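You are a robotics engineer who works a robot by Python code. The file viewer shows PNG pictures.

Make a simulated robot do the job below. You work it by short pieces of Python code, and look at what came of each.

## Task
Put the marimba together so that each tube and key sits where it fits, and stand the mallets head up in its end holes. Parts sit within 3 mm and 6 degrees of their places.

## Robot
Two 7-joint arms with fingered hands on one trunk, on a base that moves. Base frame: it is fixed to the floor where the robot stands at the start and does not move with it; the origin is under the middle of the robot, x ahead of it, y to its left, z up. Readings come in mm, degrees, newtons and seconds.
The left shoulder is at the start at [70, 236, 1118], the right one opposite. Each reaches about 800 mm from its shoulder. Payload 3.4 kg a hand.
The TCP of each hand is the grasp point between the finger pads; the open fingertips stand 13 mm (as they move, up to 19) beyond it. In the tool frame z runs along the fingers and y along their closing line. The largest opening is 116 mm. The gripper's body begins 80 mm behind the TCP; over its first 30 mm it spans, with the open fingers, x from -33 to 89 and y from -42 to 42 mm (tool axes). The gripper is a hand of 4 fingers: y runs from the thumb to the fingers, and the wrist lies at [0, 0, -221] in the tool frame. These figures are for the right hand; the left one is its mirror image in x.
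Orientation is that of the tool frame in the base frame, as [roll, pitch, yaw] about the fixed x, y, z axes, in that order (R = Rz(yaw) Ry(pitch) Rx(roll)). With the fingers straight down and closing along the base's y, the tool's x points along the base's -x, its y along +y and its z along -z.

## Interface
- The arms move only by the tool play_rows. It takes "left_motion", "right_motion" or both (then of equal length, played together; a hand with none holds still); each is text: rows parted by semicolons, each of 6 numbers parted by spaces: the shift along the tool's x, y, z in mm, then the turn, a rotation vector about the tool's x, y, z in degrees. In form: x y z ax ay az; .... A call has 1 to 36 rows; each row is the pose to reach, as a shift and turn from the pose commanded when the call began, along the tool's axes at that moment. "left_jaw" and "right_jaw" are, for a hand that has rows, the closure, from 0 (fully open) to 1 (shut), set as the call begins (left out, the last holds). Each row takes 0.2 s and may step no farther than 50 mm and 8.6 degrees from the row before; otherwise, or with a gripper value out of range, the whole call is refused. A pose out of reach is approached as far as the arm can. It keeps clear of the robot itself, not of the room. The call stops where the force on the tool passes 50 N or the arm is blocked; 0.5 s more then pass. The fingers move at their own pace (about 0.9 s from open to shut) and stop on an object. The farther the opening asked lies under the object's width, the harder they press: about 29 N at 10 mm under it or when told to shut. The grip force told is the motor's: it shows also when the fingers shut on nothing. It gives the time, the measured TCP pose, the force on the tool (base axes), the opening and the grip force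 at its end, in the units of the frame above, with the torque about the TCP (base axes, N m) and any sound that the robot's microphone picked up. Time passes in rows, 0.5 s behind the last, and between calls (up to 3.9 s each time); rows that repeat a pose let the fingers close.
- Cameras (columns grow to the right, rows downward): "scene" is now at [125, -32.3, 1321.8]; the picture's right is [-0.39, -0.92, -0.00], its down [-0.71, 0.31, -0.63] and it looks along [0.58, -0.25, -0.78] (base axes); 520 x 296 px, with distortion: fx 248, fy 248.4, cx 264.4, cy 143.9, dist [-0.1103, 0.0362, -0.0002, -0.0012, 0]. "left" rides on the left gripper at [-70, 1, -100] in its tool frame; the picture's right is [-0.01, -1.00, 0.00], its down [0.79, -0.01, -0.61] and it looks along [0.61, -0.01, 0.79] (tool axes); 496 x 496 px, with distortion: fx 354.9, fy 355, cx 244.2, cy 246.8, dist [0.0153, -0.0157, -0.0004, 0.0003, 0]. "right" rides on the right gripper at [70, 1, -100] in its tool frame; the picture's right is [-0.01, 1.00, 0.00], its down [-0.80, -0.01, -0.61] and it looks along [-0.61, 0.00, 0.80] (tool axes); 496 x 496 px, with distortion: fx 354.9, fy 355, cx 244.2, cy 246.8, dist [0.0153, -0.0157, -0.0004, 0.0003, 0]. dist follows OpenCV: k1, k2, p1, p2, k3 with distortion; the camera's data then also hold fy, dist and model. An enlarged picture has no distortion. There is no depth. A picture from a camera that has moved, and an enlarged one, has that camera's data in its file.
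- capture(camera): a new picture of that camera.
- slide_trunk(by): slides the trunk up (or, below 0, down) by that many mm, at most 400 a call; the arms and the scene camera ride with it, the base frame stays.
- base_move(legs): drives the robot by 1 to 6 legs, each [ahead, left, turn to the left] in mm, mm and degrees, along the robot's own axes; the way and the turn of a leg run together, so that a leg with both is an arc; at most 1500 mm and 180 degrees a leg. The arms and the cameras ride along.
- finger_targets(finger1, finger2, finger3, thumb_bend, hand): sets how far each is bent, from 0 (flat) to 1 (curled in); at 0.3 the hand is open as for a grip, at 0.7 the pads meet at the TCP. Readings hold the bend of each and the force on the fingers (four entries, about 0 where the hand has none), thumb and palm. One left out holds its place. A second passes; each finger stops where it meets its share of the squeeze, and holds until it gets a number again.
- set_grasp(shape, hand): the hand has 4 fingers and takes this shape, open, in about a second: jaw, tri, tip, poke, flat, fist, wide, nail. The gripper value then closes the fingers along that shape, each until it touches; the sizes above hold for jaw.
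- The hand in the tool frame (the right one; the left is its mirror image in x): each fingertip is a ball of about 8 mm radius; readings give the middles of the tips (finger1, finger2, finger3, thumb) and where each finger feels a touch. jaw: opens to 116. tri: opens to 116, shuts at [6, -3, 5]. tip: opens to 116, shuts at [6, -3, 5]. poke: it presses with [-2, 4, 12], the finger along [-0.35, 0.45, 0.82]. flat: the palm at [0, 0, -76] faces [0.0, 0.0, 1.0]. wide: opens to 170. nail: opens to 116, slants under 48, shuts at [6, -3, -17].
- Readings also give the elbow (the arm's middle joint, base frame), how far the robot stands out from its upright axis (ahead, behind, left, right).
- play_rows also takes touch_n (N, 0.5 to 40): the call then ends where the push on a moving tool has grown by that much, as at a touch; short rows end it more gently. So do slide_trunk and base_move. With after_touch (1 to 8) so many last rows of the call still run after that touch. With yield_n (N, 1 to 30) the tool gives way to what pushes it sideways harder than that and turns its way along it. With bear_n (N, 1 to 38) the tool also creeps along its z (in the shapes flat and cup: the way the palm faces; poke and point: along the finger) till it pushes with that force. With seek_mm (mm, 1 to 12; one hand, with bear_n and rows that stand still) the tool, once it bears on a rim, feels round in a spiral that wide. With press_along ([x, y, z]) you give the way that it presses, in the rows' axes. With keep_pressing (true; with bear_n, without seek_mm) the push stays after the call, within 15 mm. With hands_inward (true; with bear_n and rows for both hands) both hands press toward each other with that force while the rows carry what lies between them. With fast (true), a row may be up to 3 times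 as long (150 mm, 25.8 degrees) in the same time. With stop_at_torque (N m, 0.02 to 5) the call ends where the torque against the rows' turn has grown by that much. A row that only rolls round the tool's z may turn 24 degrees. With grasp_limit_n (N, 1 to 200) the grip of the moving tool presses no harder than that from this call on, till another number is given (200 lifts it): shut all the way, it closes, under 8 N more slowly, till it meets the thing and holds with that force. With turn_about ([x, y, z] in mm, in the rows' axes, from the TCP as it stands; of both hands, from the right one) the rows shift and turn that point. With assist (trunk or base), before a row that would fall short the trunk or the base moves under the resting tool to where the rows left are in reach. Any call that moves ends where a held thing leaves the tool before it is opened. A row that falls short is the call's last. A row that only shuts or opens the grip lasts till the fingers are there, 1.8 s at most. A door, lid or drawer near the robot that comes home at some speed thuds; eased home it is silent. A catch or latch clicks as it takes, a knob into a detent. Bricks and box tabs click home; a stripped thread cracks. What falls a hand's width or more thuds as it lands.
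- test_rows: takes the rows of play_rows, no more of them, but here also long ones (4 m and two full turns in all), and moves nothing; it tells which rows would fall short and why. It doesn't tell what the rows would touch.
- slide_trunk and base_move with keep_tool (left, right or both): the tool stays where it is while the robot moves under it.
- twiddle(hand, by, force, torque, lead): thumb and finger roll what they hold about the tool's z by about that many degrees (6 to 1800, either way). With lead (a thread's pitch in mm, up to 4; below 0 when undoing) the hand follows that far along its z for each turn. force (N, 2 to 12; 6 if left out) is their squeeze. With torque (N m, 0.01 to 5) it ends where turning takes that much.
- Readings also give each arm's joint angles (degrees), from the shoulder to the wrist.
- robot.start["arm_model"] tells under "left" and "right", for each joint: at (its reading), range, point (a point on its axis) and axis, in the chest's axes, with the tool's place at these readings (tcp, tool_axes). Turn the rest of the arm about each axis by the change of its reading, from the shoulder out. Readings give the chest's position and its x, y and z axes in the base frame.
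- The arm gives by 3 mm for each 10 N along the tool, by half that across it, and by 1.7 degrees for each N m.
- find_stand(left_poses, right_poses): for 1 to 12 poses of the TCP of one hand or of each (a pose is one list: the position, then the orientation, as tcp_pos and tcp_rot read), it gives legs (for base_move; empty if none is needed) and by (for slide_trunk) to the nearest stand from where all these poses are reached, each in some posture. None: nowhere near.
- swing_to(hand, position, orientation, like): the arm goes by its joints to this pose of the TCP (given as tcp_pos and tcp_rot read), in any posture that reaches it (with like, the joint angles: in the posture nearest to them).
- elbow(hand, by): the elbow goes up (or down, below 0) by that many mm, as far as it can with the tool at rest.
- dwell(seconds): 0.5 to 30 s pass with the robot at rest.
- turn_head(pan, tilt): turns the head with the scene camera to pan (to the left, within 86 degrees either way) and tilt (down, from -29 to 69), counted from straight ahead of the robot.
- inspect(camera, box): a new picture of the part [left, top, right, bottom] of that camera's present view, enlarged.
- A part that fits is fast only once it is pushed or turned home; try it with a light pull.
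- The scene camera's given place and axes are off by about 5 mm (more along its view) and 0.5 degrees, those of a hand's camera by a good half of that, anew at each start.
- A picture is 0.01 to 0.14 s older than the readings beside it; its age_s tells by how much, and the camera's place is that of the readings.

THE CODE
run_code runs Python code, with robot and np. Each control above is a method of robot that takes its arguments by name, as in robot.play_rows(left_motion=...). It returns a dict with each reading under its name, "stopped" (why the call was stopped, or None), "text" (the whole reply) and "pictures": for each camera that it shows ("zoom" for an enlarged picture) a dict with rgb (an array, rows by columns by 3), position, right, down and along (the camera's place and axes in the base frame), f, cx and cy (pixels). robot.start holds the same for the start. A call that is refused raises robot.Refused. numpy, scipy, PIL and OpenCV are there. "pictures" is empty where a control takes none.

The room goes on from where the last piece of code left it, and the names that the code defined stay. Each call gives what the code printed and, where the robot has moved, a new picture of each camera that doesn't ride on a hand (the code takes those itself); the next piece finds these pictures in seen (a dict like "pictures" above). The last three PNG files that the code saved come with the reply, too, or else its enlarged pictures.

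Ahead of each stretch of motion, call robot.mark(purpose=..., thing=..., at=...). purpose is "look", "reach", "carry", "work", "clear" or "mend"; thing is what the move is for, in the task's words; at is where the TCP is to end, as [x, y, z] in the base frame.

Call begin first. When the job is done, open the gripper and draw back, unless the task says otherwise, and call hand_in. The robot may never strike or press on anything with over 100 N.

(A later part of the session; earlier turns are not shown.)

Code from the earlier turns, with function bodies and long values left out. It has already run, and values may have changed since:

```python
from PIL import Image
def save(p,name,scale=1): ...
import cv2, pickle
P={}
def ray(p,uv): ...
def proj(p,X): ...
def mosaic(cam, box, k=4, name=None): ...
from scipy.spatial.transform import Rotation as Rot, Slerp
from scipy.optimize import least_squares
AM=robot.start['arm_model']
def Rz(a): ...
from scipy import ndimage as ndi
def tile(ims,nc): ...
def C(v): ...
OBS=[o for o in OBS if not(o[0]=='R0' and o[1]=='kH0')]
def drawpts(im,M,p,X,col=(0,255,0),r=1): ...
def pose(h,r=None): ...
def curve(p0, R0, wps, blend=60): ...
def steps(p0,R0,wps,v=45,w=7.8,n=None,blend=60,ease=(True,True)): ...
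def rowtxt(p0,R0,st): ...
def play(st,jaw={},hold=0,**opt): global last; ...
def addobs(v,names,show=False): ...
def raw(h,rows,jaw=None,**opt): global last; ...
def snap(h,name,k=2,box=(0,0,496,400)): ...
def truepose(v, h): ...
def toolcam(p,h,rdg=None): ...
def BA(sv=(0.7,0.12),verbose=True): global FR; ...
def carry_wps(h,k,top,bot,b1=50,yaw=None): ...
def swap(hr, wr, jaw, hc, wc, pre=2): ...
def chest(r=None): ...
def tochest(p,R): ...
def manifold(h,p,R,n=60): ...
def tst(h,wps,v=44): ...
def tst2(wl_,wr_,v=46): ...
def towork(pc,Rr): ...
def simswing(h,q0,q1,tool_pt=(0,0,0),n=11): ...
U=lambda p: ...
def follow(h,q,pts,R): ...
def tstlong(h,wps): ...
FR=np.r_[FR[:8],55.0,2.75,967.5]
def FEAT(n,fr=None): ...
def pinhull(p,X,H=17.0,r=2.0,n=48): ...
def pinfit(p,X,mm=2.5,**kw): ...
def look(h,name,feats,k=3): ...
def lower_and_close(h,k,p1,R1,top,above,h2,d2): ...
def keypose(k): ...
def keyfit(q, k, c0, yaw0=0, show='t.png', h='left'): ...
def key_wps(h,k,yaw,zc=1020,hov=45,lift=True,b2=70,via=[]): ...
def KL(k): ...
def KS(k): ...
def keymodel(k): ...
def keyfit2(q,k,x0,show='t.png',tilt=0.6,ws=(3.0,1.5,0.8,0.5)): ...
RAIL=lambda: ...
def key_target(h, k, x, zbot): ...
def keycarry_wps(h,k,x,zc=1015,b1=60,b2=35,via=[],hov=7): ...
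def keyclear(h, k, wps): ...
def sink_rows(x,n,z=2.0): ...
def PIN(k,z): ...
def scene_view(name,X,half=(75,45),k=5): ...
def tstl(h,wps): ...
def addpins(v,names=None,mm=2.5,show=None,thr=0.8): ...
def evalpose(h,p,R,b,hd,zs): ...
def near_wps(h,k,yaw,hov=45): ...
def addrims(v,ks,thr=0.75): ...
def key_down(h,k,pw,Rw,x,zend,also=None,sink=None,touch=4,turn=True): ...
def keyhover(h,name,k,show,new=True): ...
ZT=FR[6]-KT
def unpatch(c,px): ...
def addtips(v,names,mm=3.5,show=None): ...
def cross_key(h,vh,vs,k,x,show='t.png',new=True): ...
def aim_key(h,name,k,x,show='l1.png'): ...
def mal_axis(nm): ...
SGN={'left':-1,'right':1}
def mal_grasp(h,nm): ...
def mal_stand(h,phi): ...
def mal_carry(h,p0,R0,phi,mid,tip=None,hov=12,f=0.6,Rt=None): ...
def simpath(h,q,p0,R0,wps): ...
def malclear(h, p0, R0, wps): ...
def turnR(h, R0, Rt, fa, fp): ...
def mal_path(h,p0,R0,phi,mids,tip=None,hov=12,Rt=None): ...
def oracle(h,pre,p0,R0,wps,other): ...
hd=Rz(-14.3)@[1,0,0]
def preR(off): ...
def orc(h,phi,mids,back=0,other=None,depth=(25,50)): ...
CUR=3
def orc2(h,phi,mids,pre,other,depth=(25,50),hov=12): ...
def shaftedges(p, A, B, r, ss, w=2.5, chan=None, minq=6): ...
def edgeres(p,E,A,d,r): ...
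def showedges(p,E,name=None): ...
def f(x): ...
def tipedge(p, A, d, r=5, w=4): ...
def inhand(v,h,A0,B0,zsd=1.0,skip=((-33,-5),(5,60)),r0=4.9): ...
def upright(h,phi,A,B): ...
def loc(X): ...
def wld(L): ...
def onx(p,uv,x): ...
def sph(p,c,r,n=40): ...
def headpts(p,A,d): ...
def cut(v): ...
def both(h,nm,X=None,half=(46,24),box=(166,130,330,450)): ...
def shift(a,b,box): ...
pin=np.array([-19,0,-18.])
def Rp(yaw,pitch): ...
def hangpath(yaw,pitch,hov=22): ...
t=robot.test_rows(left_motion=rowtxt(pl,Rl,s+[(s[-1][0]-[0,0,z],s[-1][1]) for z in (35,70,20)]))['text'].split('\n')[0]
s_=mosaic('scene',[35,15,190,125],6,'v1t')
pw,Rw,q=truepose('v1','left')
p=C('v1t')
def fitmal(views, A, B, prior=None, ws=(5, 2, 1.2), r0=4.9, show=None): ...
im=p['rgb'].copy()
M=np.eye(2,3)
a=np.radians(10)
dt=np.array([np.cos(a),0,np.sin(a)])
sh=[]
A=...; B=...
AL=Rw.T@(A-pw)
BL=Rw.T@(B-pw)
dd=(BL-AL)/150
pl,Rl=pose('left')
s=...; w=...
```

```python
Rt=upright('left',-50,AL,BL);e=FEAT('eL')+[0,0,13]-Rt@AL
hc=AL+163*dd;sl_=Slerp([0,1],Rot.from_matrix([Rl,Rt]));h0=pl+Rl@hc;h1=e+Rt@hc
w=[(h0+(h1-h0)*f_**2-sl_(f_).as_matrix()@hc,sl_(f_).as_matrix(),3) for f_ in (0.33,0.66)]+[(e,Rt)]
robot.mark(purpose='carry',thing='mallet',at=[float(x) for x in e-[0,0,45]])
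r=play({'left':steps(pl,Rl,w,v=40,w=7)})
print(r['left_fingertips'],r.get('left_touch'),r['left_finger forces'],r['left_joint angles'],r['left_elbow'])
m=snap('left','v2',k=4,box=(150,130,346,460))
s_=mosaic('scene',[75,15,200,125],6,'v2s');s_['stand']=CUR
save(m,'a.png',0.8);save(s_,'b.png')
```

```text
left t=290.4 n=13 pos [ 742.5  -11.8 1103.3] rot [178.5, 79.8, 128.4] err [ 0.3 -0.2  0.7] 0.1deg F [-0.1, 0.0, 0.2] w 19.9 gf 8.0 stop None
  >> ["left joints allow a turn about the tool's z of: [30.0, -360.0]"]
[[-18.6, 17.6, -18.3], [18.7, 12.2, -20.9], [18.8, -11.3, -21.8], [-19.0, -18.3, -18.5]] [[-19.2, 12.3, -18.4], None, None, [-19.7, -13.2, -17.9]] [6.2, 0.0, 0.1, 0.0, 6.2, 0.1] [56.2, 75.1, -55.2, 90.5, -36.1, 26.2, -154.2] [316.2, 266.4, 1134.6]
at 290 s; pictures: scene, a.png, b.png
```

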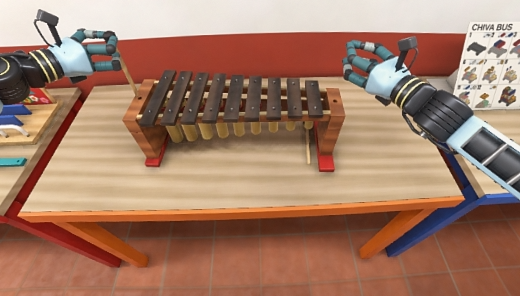

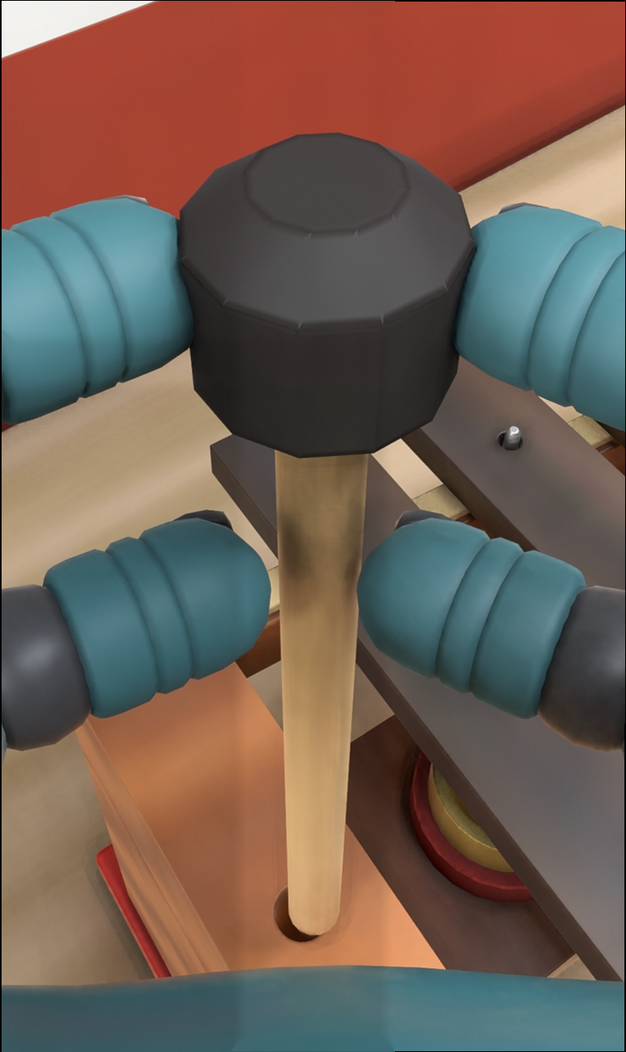

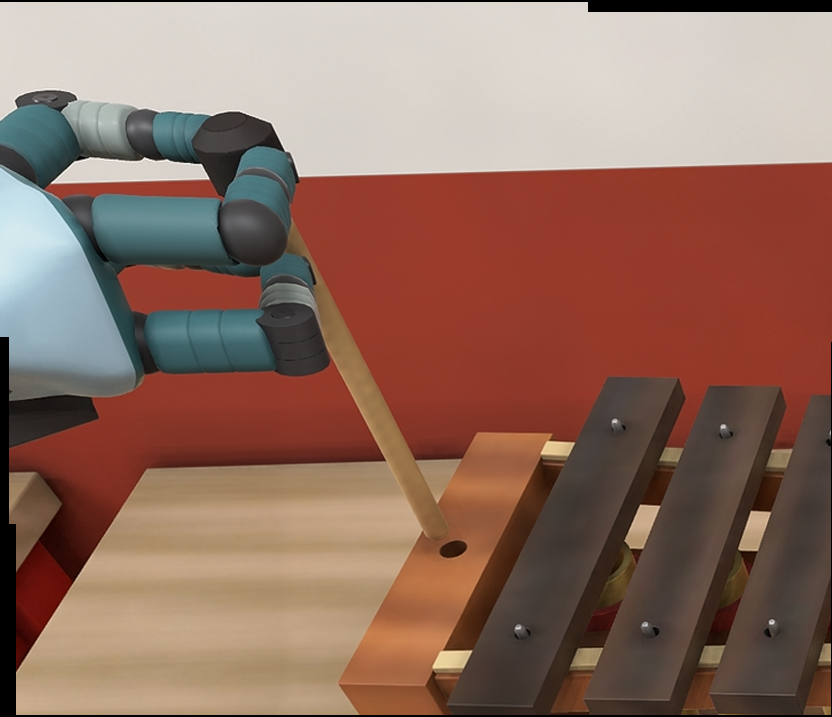

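```python
def arcfit(p,X,r=5.68,hide=None,show=None):
    # centre of the hole from the part of its rim that is not behind the shaft
    X=X.copy();I=p['rgb'].astype(np.float32).mean(2)
    for w in (4,1.5):
        pts=[]
        for a in np.radians(np.arange(0,360,6)):
            u=np.array([np.cos(a),np.sin(a),0]);ts=np.arange(max(0.5,r-w),r+w,0.05);uv=np.atleast_2d(proj(p,X+ts[:,None]*u))
            v=ndi.map_coordinates(I,[uv[:,1],uv[:,0]],order=1,mode='nearest');g=ndi.gaussian_filter1d(v,4,order=1,mode='nearest');i=g.argmax()
            if not 0<i<len(ts)-1 or g[i]<1.0: continue
            if hide is not None and hide(uv[i]): continue
            pts.append((X+ts[i]*u)[:2])
        pts=np.array(pts);s=least_squares(lambda c:(np.linalg.norm(pts-c,axis=1)-r)/0.1,X[:2],loss='cauchy');X[:2]=s.x
    if show is not None: drawpts(show,np.eye(2,3),p,np.c_[pts,np.full(len(pts),X[2])],(255,0,0))
    return X,len(pts),np.median(abs(s.fun))
def hider(p,A,B,r=5.6):
    d=(B-A)/np.linalg.norm(B-A)
    def h(uv):
        c,v=ray(p,uv);S_=A+np.arange(1.5,150,0.5)[:,None]*d;return np.linalg.norm(np.cross(S_-c,v/np.linalg.norm(v)),axis=1).min()<r
    return h
def tipz(p,A,B):
    d=(B-A)/np.linalg.norm(B-A);uv,t=tipedge2(p,A,d);return t
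def hover_fit(h,vh,vs,en,At,Bt,pins_h=(),pins_s=(),ss_h=None,ss_s=None):
    addobs(vs,[en]);addtips(vs,pins_s);addtips(vh,pins_h);BA(verbose=False)
    for it in range(2):
        pw,Rw,q=truepose(vh,h);A=pw+Rw@At;B=pw+Rw@Bt;sh=[]
        A,B=fitmal([(C(vs),ss_s,None),(C(vh),ss_h,None)],A,B,ws=(3.5,1.5),show=sh)
        X,n,res=arcfit(C(vh),FEAT(en),hide=hider(C(vh),A,B),show=sh[1]);print('hole in hand view',X-FEAT(en),n,round(res,2))
        OBS[:]=[o for o in OBS if (o[0],o[1])!=(vh,en)];OBS.append((vh,en,proj(C(vh),X),0.3))
        if it==0: BA(verbose=False)
    d=(B-A)/150;H=FEAT(en)
    t=np.linspace(0,2*np.pi,24,endpoint=False);e1=np.cross(d,[1,0,0]);e1/=np.linalg.norm(e1);e2=np.cross(d,e1)
    for im,v in zip(sh,(vs,vh)):
        for s_,r_ in((0,3.9),(1.1,5)): drawpts(im,np.eye(2,3),C(v),A+s_*d+r_*(np.cos(t)[:,None]*e1+np.sin(t)[:,None]*e2),(0,0,255),0)
    ims=[]
    for im,v,hf,k_ in zip(sh,(vs,vh),(50,100),(8,4)):
        uv=proj(C(v),H+[0,0,6]).astype(int);ims.append(cv2.resize(im[uv[1]-hf:uv[1]+hf,uv[0]-hf:uv[0]+hf],None,fx=k_,fy=k_,interpolation=cv2.INTER_CUBIC))
    Image.fromarray(tile(ims,2)).save('a.png')
    with np.printoptions(precision=2): print('tip-hole',A-H,'tilt deg',np.degrees(d[:2]),'in hand',Rw.T@(A-pw),Rw.T@(B-pw),'pose diff',pw-pose(h)[0])
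    return A,B,pw,Rw
A,B,pw,Rw=hover_fit('left','v2','v2s','eL',AL,BL,['p2'],['p1','q1','p2','q2','q3'],np.r_[np.arange(10,100,4),128,131,134],np.arange(5,75,3))
```

```text
v2s eL d [ 0.2 -0.3  0. ] r 5.65 q 1.00 
v2s p1[0.4 0. ] q1[0.5 0.2] p2[ 0.3 -0.1] q2[ 0.4 -0.2] q3[ 0.4 -0.2]
v2 p2[-1.   0.7]
edges [48, 52] r [4.9 4.9] res 0.05
hole in hand view [ 0.3 -0.4  0. ] 29 0.39
edges [48, 52] r [4.9 5. ] res 0.02
hole in hand view [-0.  0.  0.] 32 0.48
tip-hole [-3.77  0.82 13.68] tilt deg [ 1.27 -0.57] in hand [141.84  -2.63   8.49] [ -6.32  -0.5  -15.03] pose diff [-0.58 -0.51 -0.25]
at 290 s; pictures: a.png
```

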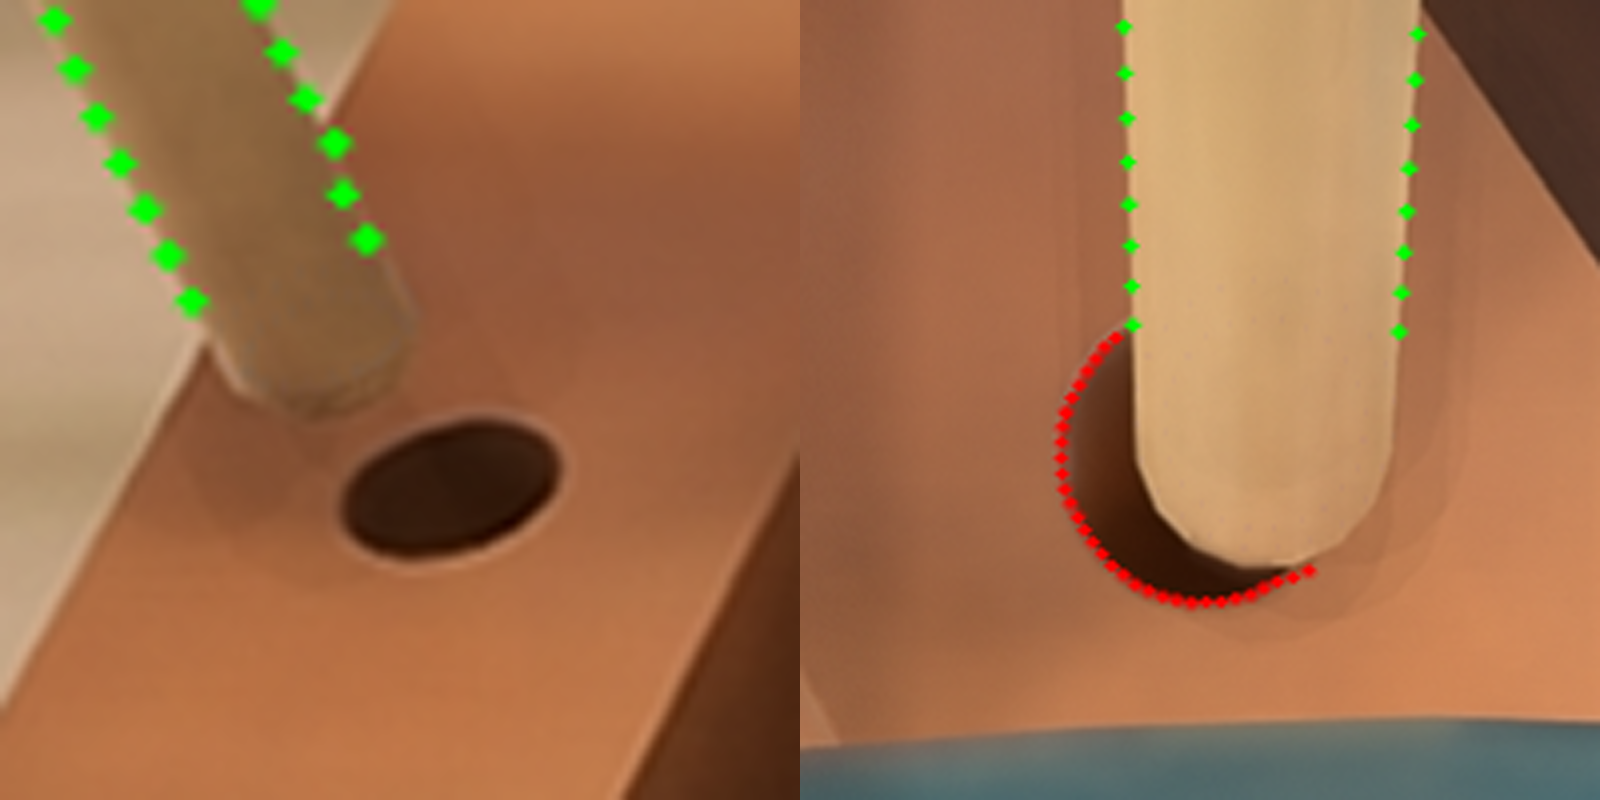

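```python
H=FEAT('eL');AL=Rw.T@(A-pw);BL=Rw.T@(B-pw)
dw=H+[0,0,4]-A;tg=Rw.T@dw
r=raw('left',[tg*0.6,tg])
m=snap('left','v3',k=4,box=(150,130,346,460))
s_=mosaic('scene',[75,15,200,125],6,'v3s');s_['stand']=CUR
A,B,pw,Rw=hover_fit('left','v3','v3s','eL',AL,BL,['p2'],['p1','q1','p2','q2','q3'],np.r_[np.arange(16,100,4),128,131,134],np.arange(8,75,3))
```

```text
left t=291.2 pos [745.6, -13.2, 1093.8] rot [178.7, 79.9, 128.5] F [0.2, 0.2, -0.1] w 19.9 gf 8.0 ff [6.3, 0.1, 0.0, 0.0, 6.4, 0.1] stop None
v3s eL d [ 0.4 -0.3  0. ] r 5.82 q 0.77 
v3s p1[0.3 0. ] q1[0.5 0.1] p2[0.3 0. ] q2[ 0.4 -0. ] q3[ 0.4 -0.2]
v3 p2[-0.8  1.1]
edges [46, 48] r [4.9 5. ] res 0.19
hole in hand view [-0.3 -0.4  0. ] 36 0.82
edges [46, 48] r [4.9 5. ] res 0.07
hole in hand view [0. 0. 0.] 36 0.72
tip-hole [1.16 0.03 4.18] tilt deg [ 1.11 -0.51] in hand [141.8   -2.65   8.77] [ -6.35  -0.52 -14.88] pose diff [ 0.81  0.36 -0.42]
at 291 s; pictures: scene, a.png
```

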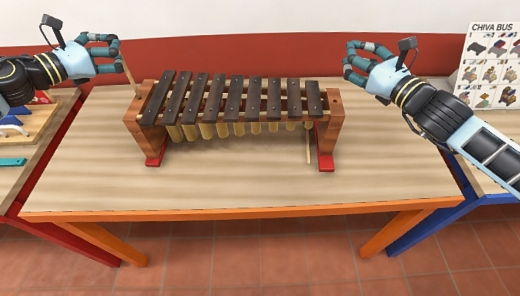

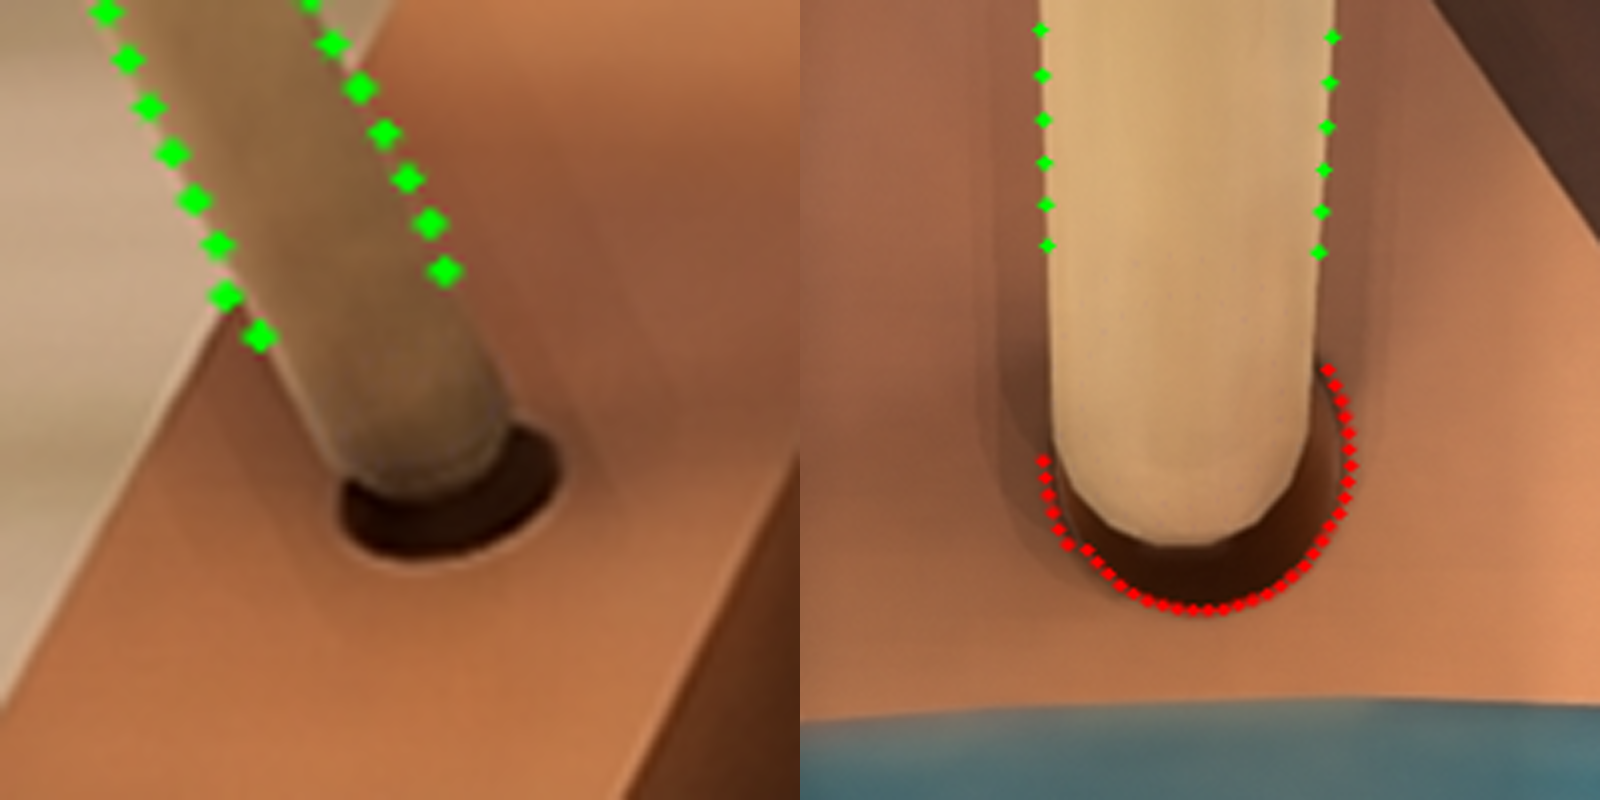

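```python
off=(H-A)[:2]*0.85;lean=-((B-A)/150*163)[:2]
z0=A[2]-H[2];zs=[1.5,3.5,6]+list(np.arange(10,59,4.5))
rs=[Rw.T@np.r_[off+lean*np.clip((z-z0-6)/24,0,1),-z] for z in zs]
p_before=pose('left')[0]
robot.mark(purpose='carry',thing='mallet',at=[float(x) for x in p_before-[0,0,44]])
r=raw('left',rs,touch_n=2.5)
print('tip depth',H[2]-(A[2]+pose('left')[0][2]-p_before[2]),r['left_fingertips'],r.get('left_touch'))
m=snap('left','v4',k=3,box=(150,130,346,460))
s_=mosaic('scene',[75,15,200,125],6,'v4s');s_['stand']=CUR
save(m,'a.png');save(s_,'b.png')
```

```text
left t=294.8 pos [741.8, -12.3, 1044.0] rot [178.6, 79.7, 128.4] F [0.0, 0.2, -0.2] w 17.8 gf 7.7 ff [5.3, 0.0, 0.0, 0.0, 5.3, 0.0] stop stopped in row 14 (left hand): the force on the tool changed by as much as was asked; the commanded pose now lies on the row's line, as far along as the tool got
  >> ["stopped in row 14 (left hand): the force on the tool changed by as much as was asked; the commanded pose now lies on the row's line, as far along as the tool got"]
tip depth 45.82258378947506 [[-19.0, 16.0, -18.9], [19.2, 12.2, -21.1], [18.8, -11.3, -21.8], [-18.2, -17.6, -18.4]] [[-19.1, 14.3, -18.2], None, None, [-19.0, -12.3, -18.0]]
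at 295 s; pictures: scene, a.png, b.png
```

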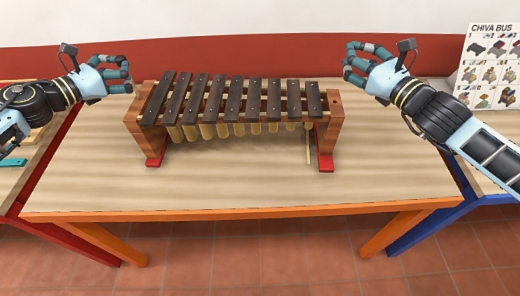

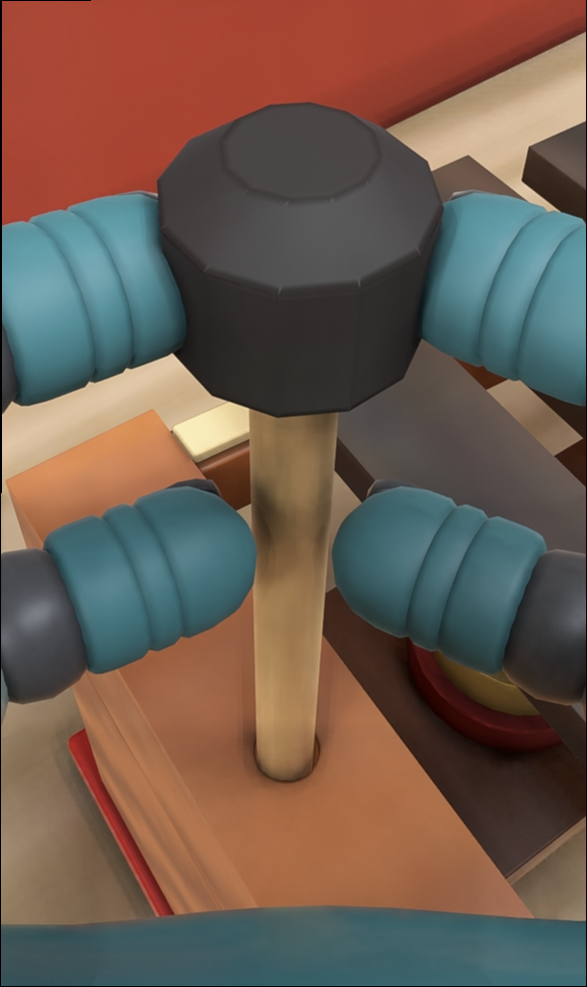

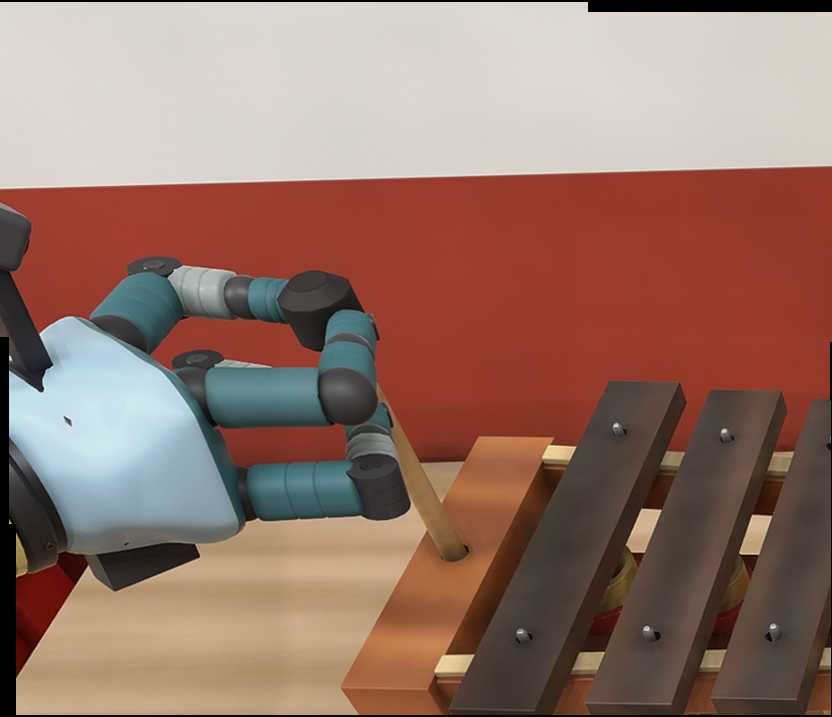

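```python
pl,Rl=pose('left')
robot.mark(purpose='clear',thing='mallet',at=[float(x) for x in pl-Rl[:,2]*70])
r=robot.set_grasp(shape='jaw',hand='left');last=r;print(r['t'],r['left_fingertips'],r['left_force'],r['stopped'],[l for l in r['text'].split('\n') if 'heard' in l])
m=snap('left','v5',k=2,box=(0,0,496,496));save(m,'a.png',0.8)
s_=mosaic('scene',[75,15,200,125],6,'v5s');s_['stand']=CUR;save(s_,'b.png')
q=toolcam(P['m2c'],'right');k=1/0.7
def onxt(p,uv,x):
    c,v=ray(p,np.array(uv,float));return c+v*(x-c[0])/v[0]
for nm,uv,x in [('DIP L',(418,413),19),('DIP R',(648,405),19),('PIP L',(207,522),19),('PIP R cap',(882,452),29),('DIP L2',(428,608),-19),('DIP R2',(620,606),-19),('PIP R2 cap',(795,688),-9),('MCP L',(130,950),19)]: print(nm,onxt(q,np.array(uv)*k,x))
```

```text
295.7 [[-19.0, 64.3, 4.8], [18.9, 63.9, 5.1], [19.1, -64.5, 4.8], [-19.4, -64.7, 5.5]] [-0.4, -0.2, 0.7] None []
DIP L [ 19.  -15.2  -9.6]
DIP R [19.  16.3 -7.9]
PIP L [ 19.  -36.2 -33.4]
PIP R cap [ 29.   34.5 -35.9]
DIP L2 [-19.  -16.8  -8.4]
DIP R2 [-19.   15.5  -8.3]
PIP R2 cap [ -9.   34.8 -34.2]
MCP L [ 19.  -26.8 -77.8]
at 296 s; pictures: scene, a.png, b.png
```

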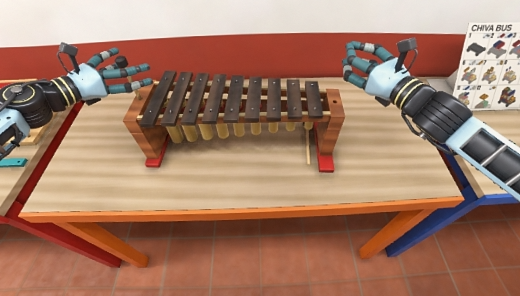

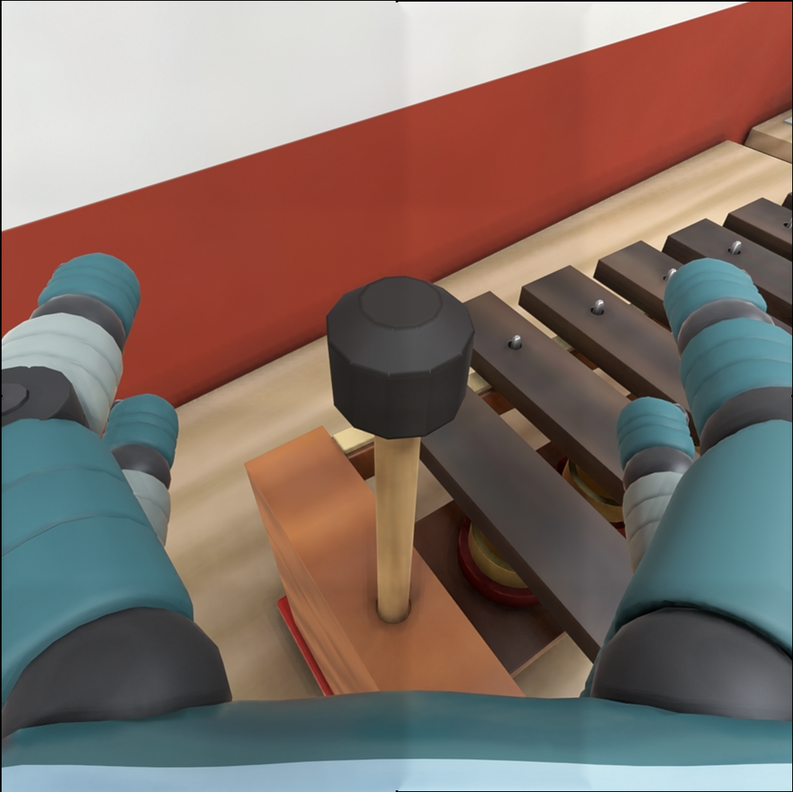

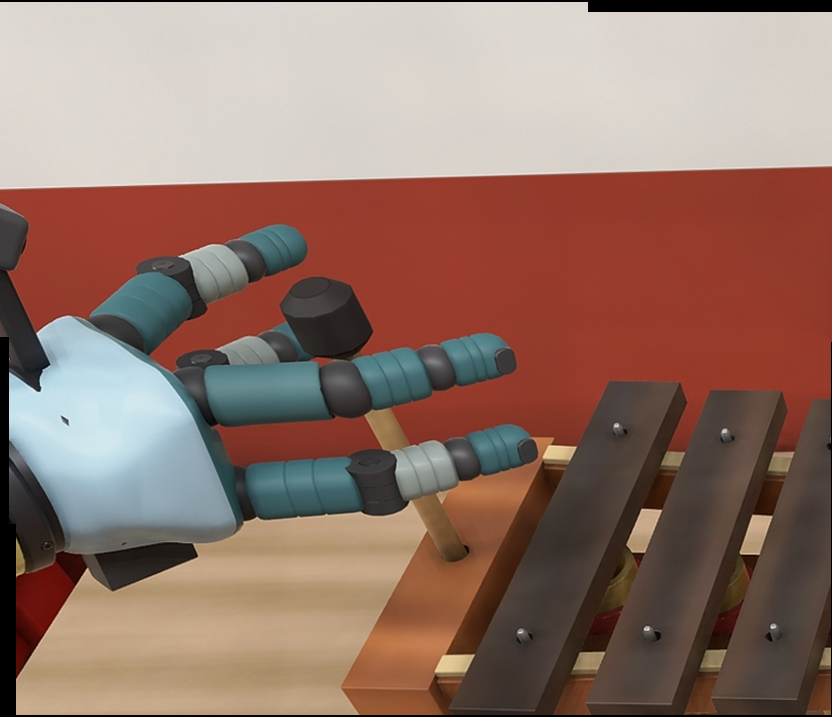

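```python
def handpts(h,open_=0,shape='jaw'):
    s=SGN[h];o=[]
    ch=[(6.8+open_/2,5,8),(16+open_*0.42,-8.5,8.5),(35.3+open_*0.25,-34.5,11),(27,-78,12)] if shape=='jaw' else [(8+open_/2,-17.5,8),(23+open_/2,-23,8.5),(53+open_*0.35,-36,11),(27,-78,12)]
    for x in(-19,19):
        for sy in(-1,1):
            for a,b in zip(ch[:-1],ch[1:]):
                for t in np.linspace(0,1,6):
                    v=np.array(a)*(1-t)+np.array(b)*t;o.append((x,sy*v[0],v[1],v[2],0))
    for x in(-21,21):
        for y in(-30,0,30):
            for z in(-88,-110,-130): o.append((x,y,z,14,1))
    for x in(66,80):
        for y in(-9,9):
            for z in(-98,-116): o.append((s*x,y,z,10,2))
    o.append((s*50,0,-135,14,2))
    for y in(-15,15):
        for z in(-115,-150): o.append((-s*55,y,z,10,3))
    for z in(-150,-175): o.append((0,0,z,44,4))
    for y in(-20,20): o.append((0,y,-221,48,4))
    return np.array(o,float)
BOX={'footR':((-98,-282,761),(98,-237,778.5)),'legR':((-50,-278,778),(50,-240,901)),'blockR':((-54,-277,900),(54,-239,949)),'footL':((-98,237,761),(98,286,778.5)),'legL':((-60,240,778),(60,278,901)),'blockL':((-76,239,900),(76,277,949)),'malL':((-14,244,949),(14,272,1082))}
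for k_ in range(1,10):
    y=(5-k_)*50;hl=63.5+4.9*(9-k_);rl=FR[8]+FR[9]*(5-k_)+9
    BOX[f'key{k_}']=((-hl,y-17.5,950),(hl,y+17.5,969));BOX[f'rail{k_}']=((-rl,y-42,905),(rl,y+42,951));BOX[f'tube{k_}']=((-17,y-17,942.7-153.7+9*(k_-1)),(17,y+17,943))
BL_=np.array([b[0] for b in BOX.values()],float);BH_=np.array([b[1] for b in BOX.values()],float);BN=list(BOX)
def clear(h,p,R,HP,verbose=False):
    Wp=loc(p+HP[:,:3]@R.T);D=np.linalg.norm(np.maximum(0,np.maximum(BL_[None]-Wp[:,None],Wp[:,None]-BH_[None])),axis=2)-HP[:,3:4]
    i,j=np.unravel_index(D.argmin(),D.shape);tb=(Wp[:,2]-HP[:,3]-ZT)
    if verbose: return {BN[j]:(round(D[:,j].min()),int(HP[D[:,j].argmin(),4])) for j in np.argsort(D.min(0))[:4]},'table',round(tb.min(),1)
    return D.min(),BN[j],tb.min()
HPL=handpts('left');low=np.array([19,0,5.])
def dragR(al,psi,pitch,roll):
    # al: the mallet's heading in the frame; psi: the hand's yaw against it; roll about the shaft
    a=FR[3]+al;return Rz(a)@Rot.from_euler('x',-roll,degrees=True).as_matrix()@Rp(180+psi,pitch)
c0=np.array([-54,-208.7,777.2])
for pitch in(50,56,62):
    for psi,roll in((0,12),(-10,10),(-18,8),(-25,5),(-18,0),(-30,0)):
        R=dragR(-2,psi,pitch,roll);p_=wld(c0)-R@low
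        print(pitch,psi,roll,*clear('left',p_,R,HPL,True),'wrist',loc(p_-221*R[:,2]).round(),tstl('left',[(pl-Rl[:,2]*80,Rl),(wld((-230,200,1000)),dragR(-25,0,60,0)),(p_-R[:,2]*60,R),(p_,R)])[:70])
```

```text
50 0 12 {'rail8': (2, 2), 'legR': (3, 0), 'rail9': (5, 2), 'footR': (10, 0)} table 6.1 wrist [-214. -170.  934.] left hand would fall short: row 2, 3, 4 (row 2: joint 4 at its end (1 
50 -10 10 {'rail8': (0, 2), 'rail9': (3, 2), 'legR': (5, 0), 'footR': (11, 0)} table 6.4 wrist [-210. -148.  930.] left hand would fall short: row 2, 3, 4 (row 2: joint 4 at its end (1 
50 -18 8 {'rail8': (-1, 2), 'rail9': (2, 2), 'legR': (5, 0), 'footR': (12, 0)} table 6.7 wrist [-204. -132.  929.] left hand would fall short: row 2, 3, 4 (row 2: joint 4 at its end (1 
50 -25 5 {'rail8': (-3, 2), 'rail9': (0, 2), 'legR': (4, 0), 'footR': (13, 0)} table 7.0 wrist [-197. -122.  930.] left hand would fall short: row 2, 3, 4 (row 2: joint 4 at its end (1 
50 -18 0 {'legR': (0, 0), 'rail8': (0, 2), 'rail9': (2, 2), 'footR': (9, 0)} table 7.6 wrist [-205. -154.  937.] left hand would fall short: row 2, 3, 4 (row 2: joint 4 at its end (1 
50 -30 0 {'rail8': (-4, 2), 'rail9': (-1, 2), 'legR': (2, 0), 'key9': (12, 2)} table 7.6 wrist [-190. -123.  937.] left hand would fall short: row 2, 3, 4 (row 2: joint 4 at its end (1 
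56 0 12 {'legR': (6, 0), 'footR': (8, 0), 'rail8': (17, 2), 'rail9': (20, 2)} table 6.1 wrist [-230. -173.  916.] left hand would fall short: row 2, 3, 4 (row 2: joint 4 at its end (1 
56 -10 10 {'legR': (8, 0), 'footR': (10, 0), 'rail8': (15, 2), 'rail9': (18, 2)} table 6.4 wrist [-226. -148.  912.] left hand would fall short: row 2, 3, 4 (row 2: joint 4 at its end (1 
56 -18 8 {'legR': (8, 0), 'footR': (11, 0), 'rail8': (13, 2), 'rail9': (15, 2)} table 6.7 wrist [-219. -129.  910.] left hand would fall short: row 2, 3, 4 (row 2: joint 4 at its end (1 
56 -25 5 {'legR': (8, 0), 'rail8': (10, 2), 'footR': (12, 0), 'rail9': (13, 2)} table 7.0 wrist [-211. -116.  912.] left hand would fall short: row 2, 3, 4 (row 2: joint 4 at its end (1 
56 -18 0 {'legR': (3, 0), 'footR': (8, 0), 'rail8': (13, 2), 'rail9': (16, 2)} table 7.6 wrist [-220. -148.  919.] left hand would fall short: row 2, 3, 4 (row 2: joint 4 at its end (1 
56 -30 0 {'legR': (4, 0), 'rail8': (9, 2), 'rail9': (12, 2), 'footR': (13, 0)} table 7.6 wrist [-204. -115.  919.] left hand would fall short: row 2, 3, 4 (row 2: joint 4 at its end (1 
62 0 12 {'footR': (7, 0), 'legR': (9, 0), 'rail8': (31, 2), 'rail9': (34, 2)} table 6.1 wrist [-244. -177.  897.] left hand would fall short: row 2, 3, 4 (row 2: joint 4 at its end (1 
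62 -10 10 {'footR': (8, 0), 'legR': (11, 0), 'rail8': (29, 2), 'rail9': (32, 2)} table 6.4 wrist [-240. -148.  892.] left hand would fall short: row 2, 3, 4 (row 2: joint 4 at its end (1 
62 -18 8 {'footR': (10, 0), 'legR': (12, 0), 'rail8': (26, 2), 'rail9': (29, 2)} table 6.7 wrist [-233. -127.  891.] left hand would fall short: row 2, 3, 4 (row 2: joint 4 at its end (1 
62 -25 5 {'legR': (10, 0), 'footR': (11, 0), 'rail8': (23, 2), 'rail9': (26, 2)} table 7.0 wrist [-223. -112.  893.] left hand would fall short: row 2, 3, 4 (row 2: joint 4 at its end (1 
62 -18 0 {'legR': (6, 0), 'footR': (7, 0), 'rail8': (27, 2), 'rail9': (30, 2)} table 7.6 wrist [-233. -144.  900.] left hand would fall short: row 2, 3, 4 (row 2: joint 4 at its end (1 
62 -30 0 {'legR': (7, 0), 'footR': (12, 0), 'rail8': (21, 2), 'rail9': (24, 2)} table 7.6 wrist [-216. -108.  900.] left hand would fall short: row 2, 3, 4 (row 2: joint 4 at its end (1
at 296 s; pictures: scene
```

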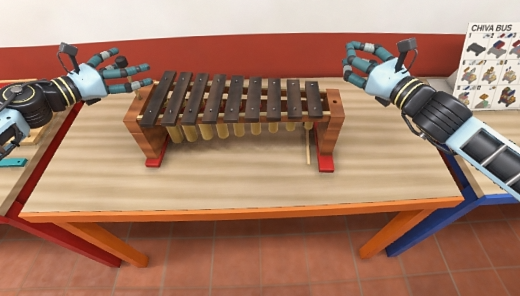

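```python
def dragplan(c0,hd0,wps,R0,v=14,psi_end=10):
    pp,_=curve(np.array(c0,float),np.eye(3),[(np.r_[w[:2],c0[2]],None,w[2]) for w in wps])
    L=np.linalg.norm(hd0[:2]-c0[:2]);hd=hd0[:2].copy();al=[];H_=[]
    for p_ in pp:
        d_=hd-p_[:2];hd=p_[:2]+d_/np.linalg.norm(d_)*L;al.append(np.degrees(np.arctan2(d_[1],d_[0])));H_.append(hd)
    cs=np.r_[0,np.cumsum(np.linalg.norm(np.diff(pp,axis=0),axis=1))];al=np.array(al);H_=np.array(H_)
    prof=np.ones(int(cs[-1]/v)+2);prof[:3]=[0.3,0.55,0.8];prof[-2:]=[0.7,0.35];a=np.cumsum(prof)/prof.sum()*cs[-1];out=[]
    for s_ in a:
        i=min(np.searchsorted(cs,s_),len(cs)-1);R=Rz(al[i]-al[0]+psi_end*np.clip((s_-50)/150,0,1))@R0
        out.append((wld(pp[i])-R@low,R,pp[i],H_[i],al[i]))
    return out
R0d=dragR(-2,-18,60,8);p0d=wld(c0)-R0d@low
hd0=np.array([90,-213.5])
for wps in ([(-185,-200,90),(-203,-10,0)],[(-190,-203,80),(-207,30,0)]):
    dp=dragplan(c0,hd0,wps,R0d);print(len(dp),'end contact',dp[-1][2],'head',dp[-1][3],'heading',dp[-1][4].round(),'min clear',min(clear('left',d_[0],d_[1],HPL)[0] for d_ in dp).round(),'edge margin',min(wld(d_[2])@[0.9774,-0.2113,0]-470 for d_ in dp).round())
pl,Rl=pose('left');HPLo=handpts('left',114)
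inL=[(pl-Rl[:,2]*85,Rl,30),(wld((-150,330,1000)),dragR(-55,0,66,0),70),(wld((-185,90,880)),dragR(-50,0,62,3),90),(wld((-135,-165,830)),dragR(-8,-18,60,8),50),(p0d+[0,0,16]-R0d[:,2]*10,R0d)]
s=steps(pl,Rl,inL,v=45);print(len(s),[(round(clear('left',p_,R_,HPLo if i<5 else HPL)[0])) for i,(p_,R_) in enumerate(s)])
s2=s+[(p0d,R0d)]+[d_[:2] for d_ in dp[2::3]]+[dp[-1][:2],(dp[-1][0]+[0,0,60],dp[-1][1])]
print(len(s2),robot.test_rows(left_motion=rowtxt(pl,Rl,s2))['text'][:400])
```

```text
23 end contact [-203.   -10.   777.2] head [-126.4 -132. ] heading -58.0 min clear 10.0 edge margin 24.0
26 end contact [-207.    30.   777.2] head [-146.1 -100.6] heading -65.0 min clear 10.0 edge margin 23.0
21 [36, 44, 60, 64, 84, 73, 63, 42, 43, 46, 55, 64, 74, 80, 78, 78, 78, 74, 45, 25, 17]
32 left hand would fall short: row 17, 18, 19, 20, 21, 22, 23, 24, 25, 26 (row 17: the arm would meet the robot's body; short by 20.0 mm and 2.0 degrees; another posture of the arm reaches the last pose; with assist the robot looks for a place from which the rows are in reach)
left fingertips at the last pose, as now bent (base frame): [[538.0, -177.0, 861.0], [534.0, -160.0, 827.0], [407.0, -160.0,
at 296 s; pictures: scene
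```

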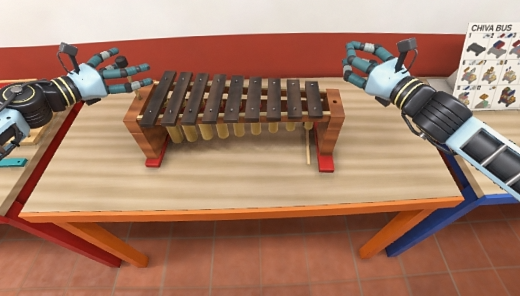

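```python
def trial(psi,pitch,roll,way,off=np.zeros(3),endy=10):
    R0d=dragR(-2,psi,pitch,roll);p0d=wld(c0)-R0d@low
    dp=dragplan(c0,hd0,[(-185,-200,90),(-205,endy,0)],R0d,psi_end=-psi*0.6)
    inL=[(pl-Rl[:,2]*85,Rl,30)]+[(wld(p_)+off,dragR(a_,0,t_,0),b_) for p_,a_,t_,b_ in way]+[(wld((-120,-160,825))+off,dragR(-6,psi,pitch,roll),50),(p0d+[0,0,16]-R0d[:,2]*10+off,R0d)]
    s=steps(pl,Rl,inL,v=45);s2=s+[(p0d+off,R0d)]+[(d_[0]+off,d_[1]) for d_ in dp[2::3]]+[(dp[-1][0]+off,dp[-1][1])]
    t=robot.test_rows(left_motion=rowtxt(pl,Rl,s2[:36]))['text'].split('\n')[0]
    return len(s),round(clear('left',p0d,R0d,HPL)[0]),t[:150]
w1=[((-150,330,1000),-55,66,70),((-185,90,880),-50,62,90)]
w2=[((-150,330,1010),-60,45,70),((-180,60,900),-65,35,90)]
for psi,pitch,roll in((-18,60,8),(-25,57,6),(-32,58,4),(-40,60,4)):
    for nm,way in(('w1',w1),('w2',w2)): print(psi,pitch,nm,*trial(psi,pitch,roll,way))
lf=Rz(-14.3)@[0,1,0]
for nm,off in(('back 80',hd*80),('right 120',lf*120),('trunk-100',np.array([0,0,100.])),('trunk+80',np.array([0,0,-80.]))):
    print(nm,*trial(-18,60,8,w1,off))
```

```text
-18 60 w1 20 10 left hand would fall short: row 16, 17, 18, 19, 20, 21, 22, 23, 24, 25 (row 16: the arm would meet the robot's body; short by 14.0 mm and 1.0 degrees;
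-18 60 w2 24 10 left hand would fall short: row 19, 20, 21, 22, 23, 24, 25, 26, 27, 28, 29 (row 19: joint 5 at its end (1 is at the shoulder); short by 6.0 mm and 1.0
-25 57 w1 20 9 left hand would fall short: row 17, 18, 19, 20, 21, 22, 23, 24, 25 (row 17: the arm would meet the robot's body; short by 40.0 mm and 4.0 degrees; ano
-25 57 w2 23 9 left hand would fall short: row 19, 20, 21, 22, 23, 24, 25, 26, 27, 28 (row 19: joint 5 at its end (1 is at the shoulder); short by 13.0 mm and 2.0 de
-32 58 w1 20 8 left hand would fall short: row 17, 18, 19, 20, 21, 22, 23, 24, 25 (row 17: the arm would meet the robot's body; short by 7.0 mm and 0.0 degrees; anot
-32 58 w2 23 8 left hand would fall short: row 20, 21, 22, 23, 24, 25, 26, 27, 28 (row 20: the arm would meet the robot's body; short by 7.0 mm and 2.0 degrees; anot
-40 60 w1 20 8 left hand would fall short: row 23, 24 (row 23: the arm would meet the robot's body; short by 22.0 mm and 1.0 degrees; another posture of the arm reac
-40 60 w2 23 8 left hand would fall short: row 26, 27 (row 26: the arm would meet the robot's body; short by 20.0 mm and 1.0 degrees; another posture of the arm reac
back 80 20 10 left hand would fall short: row 17, 18, 19, 20, 21, 22, 23, 24, 25 (row 17: the arm would meet the robot's body; short by 41.0 mm and 6.0 degrees; ano
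right 120 21 10 left hand would fall short: row 18, 19, 20, 21, 22, 23, 24, 25 (row 18: the arm would meet the robot's body; short by 19.0 mm and 3.0 degrees; another
trunk-100 20 10 left hand would fall short: row 16, 17, 18, 19, 20, 21, 22, 23, 24, 25, 26 (row 16: joint 5 at its end (1 is at the shoulder); short by 38.0 mm and 4.
trunk+80 21 10 left hand would fall short: row 18, 19, 20, 21, 22, 23, 24, 25, 26, 30, 31 (row 18: the arm would meet the robot's body; short by 29.0 mm and 4.0 degr
at 296 s; pictures: scene
```

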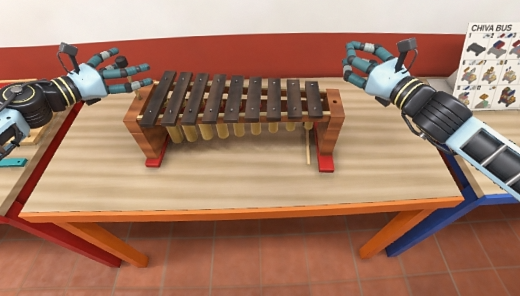

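```python
print(AM['left']['range'],AM['right']['range'])
print(last['left_joint angles'],last['right_joint angles'],last['left_elbow'],last['right_elbow'])
def showm(h,p_,R_,n=80):
    ms=[m_ for m_ in manifold(h,p_,R_,n) if m_[2]>3];prev=None
    for el,q_,mg in ms:
        if prev is None or abs(q_-prev).max()>25: print('   elbow',el.round(),'q',q_.round(),'marg',round(mg));prev=q_
for psi,pitch,roll in((-18,60,8),(-35,58,4)):
    R0d=dragR(-2,psi,pitch,roll);p0d=wld(c0)-R0d@low
    dp=dragplan(c0,hd0,[(-185,-200,90),(-205,10,0)],R0d,psi_end=-psi*0.6)
    for nm,(p_,R_) in(('start',(p0d,R0d)),('mid',dp[9][:2]),('end',dp[-1][:2])):
        print(psi,nm);showm('left',p_,R_)
```

```text
[[-66.0, 170.0], [-23.0, 147.0], [-147.0, 147.0], [2.0, 144.0], [-164.0, 164.0], [-115.0, 115.0], [-172.0, 172.0]] [[-66.0, 170.0], [-23.0, 147.0], [-147.0, 147.0], [2.0, 144.0], [-164.0, 164.0], [-115.0, 115.0], [-172.0, 172.0]]
[37.7, 69.6, -40.7, 87.7, -35.4, 26.3, -163.6] [28.6, 62.7, -35.3, 117.6, -164.4, 14.4, -41.7] [313.3, 258.9, 1102.0] [81.4, -671.6, 1066.4]
-18 start
   elbow [243. -49. 926.] q [ 16. -10. -43.  72. 153.  32. -47.] marg 11
   elbow [254. -42. 927.] q [ 18.  -8. -47.  72. -26. -33. 138.] marg 15
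   elbow [203. -79. 930.] q [  8. -20. -29.  72. -26. -27. 113.] marg 3
   elbow [291. -25. 938.] q [ 26.  -2. -59.  72. 156.  37. -28.] marg 8
   elbow [311. -20. 948.] q [ 31.   1. -66.  72. -23. -39. 160.] marg 12
   elbow [ 385.  -26. 1017.] q [  56.    4. -100.   72.  -12.  -46. -169.] marg 3
   elbow [ 408.  -70. 1091.] q [  75.   -5. -128.   72.   -0.  -49. -142.] marg 18
-18 mid
   elbow [171.  39. 901.] q [ -4.   5. -50. 101. -31. -38. 134.] marg 28
   elbow [197.  50. 903.] q [  1.   9. -55. 101. 149.  41. -38.] marg 15
   elbow [199.  51. 903.] q [  2.   9. -56. 101. -31. -41. 142.] marg 30
   elbow [218.  57. 906.] q [  6.  11. -60. 101. 149.  43. -33.] marg 15
   elbow [121.   9. 908.] q [-13.  -5. -40. 101. -27. -32. 115.] marg 18
   elbow [320.  65. 947.] q [ 30.  19. -85. 101. 152.  55.  -6.] marg 12
   elbow [380.  42. 999.] q [  50.   17. -106.  101.  -21.  -62. -168.] marg 4
   elbow [ 415.  -80. 1135.] q [  86.   -8. -143.  101.   -1.  -70. -125.] marg 4
-18 end
   elbow [171.  89. 906.] q [ -9.  10.   1. 102.  71. -77.  20.] marg 33
   elbow [165. -36. 912.] q [  -3.  -18.   22.  102.   47. -100.    6.] marg 5
   elbow [180. 115. 912.] q [  -8.   17.   -4.  102. -104.   72. -159.] marg 13
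   elbow [225. 190. 954.] q [ -3.  38. -22. 102.  94. -52.  23.] marg 42
   elbow [ 272.  223. 1000.] q [  10.   52.  -44.  102.  -69.   37. -161.] marg 11
   elbow [ 278.  226. 1006.] q [ 12.  54. -47. 102. 113. -35.  18.] marg 42
   elbow [ 279.  226. 1007.] q [  13.   54.  -48.  102.  -66.   35. -163.] marg 9
   elbow [ 298.  231. 1027.] q [ 22.  58. -60. 102. 124. -30.  12.] marg 40
   elbow [ 341.  228. 1073.] q [ 50.  61. -94. 102. 157. -21. -11.] marg 7
   elbow [ 350.  224. 1083.] q [  56.   61. -102.  102.  -14.   20.  161.] marg 11
   elbow [ 371.  213. 1106.] q [  70.   58. -119.  102.   12.   20.  141.] marg 28
   elbow [ 377.  208. 1113.] q [  74.   57. -124.  102. -161.  -21.  -45.] marg 3
   elbow [ 390.  197. 1127.] q [  80.   54. -133.  102.   34.   23.  124.] marg 14
-35 start
   elbow [236. -56. 927.] q [ 14. -13. -30.  73.  11. -32.  77.] marg 10
   elbow [339.   3. 963.] q [ 37.   7. -69.  73.   3. -28. 133.] marg 30
   elbow [ 380.    4. 1002.] q [ 50.  10. -88.  73.  -2. -28. 159.] marg 13
   elbow [ 413.  -18. 1061.] q [  67.    7. -113.   73.   -7.  -29. -169.] marg 3
   elbow [ 420.  -57. 1114.] q [  81.   -2. -133.   73.  -10.  -32. -140.] marg 14
-35 mid
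   elbow [145.  23. 903.] q [ -9.  -1. -39. 102.  -5. -36.  92.] marg 22
   elbow [210.  60. 905.] q [  3.  11. -52. 102. -11. -38. 118.] marg 34
   elbow [123.   4. 908.] q [-13.  -6. -34. 102.  -2. -35.  82.] marg 17
   elbow [281.  80. 928.] q [ 19.  20. -69. 102. -16. -42. 143.] marg 29
   elbow [ 411.   40. 1043.] q [  63.   18. -115.  102.  -16.  -53. -168.] marg 4
-35 end
   elbow [180.  60. 902.] q [  -5.    4.    5.  101. -116.   87. -168.] marg 4
   elbow [184.  79. 905.] q [ -6.   9.   1. 101.  68. -83.  14.] marg 32
   elbow [207. 141. 924.] q [  -4.   24.  -11.  101. -100.   70. -162.] marg 10
   elbow [266. 209. 983.] q [   8.   47.  -37.  101.  -78.   47. -163.] marg 9
   elbow [267. 210. 984.] q [  8.  47. -37. 101. 102. -47.  17.] marg 43
   elbow [274. 214. 992.] q [  11.   49.  -41.  101.  -75.   45. -163.] marg 9
   elbow [ 287.  220. 1006.] q [ 16.  53. -48. 101. 110. -41.  15.] marg 43
   elbow [ 292.  222. 1011.] q [  18.   54.  -51.  101.  -68.   39. -166.] marg 6
   elbow [ 297.  223. 1017.] q [ 20.  55. -55. 101. 115. -38.  13.] marg 43
   elbow [ 341.  224. 1067.] q [ 47.  60. -88. 101. 141. -27.  -3.] marg 23
   elbow [ 364.  216. 1094.] q [  63.   59. -109.  101.  -17.   23.  161.] marg 11
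   elbow [ 395.  191. 1132.] q [  82.   52. -133.  101. -160.  -23.  -48.] marg 4
   elbow [ 401.  184. 1140.] q [  85.   50. -137.  101.   27.   24.  126.] marg 10
at 296 s; pictures: none, as the robot has not moved
```

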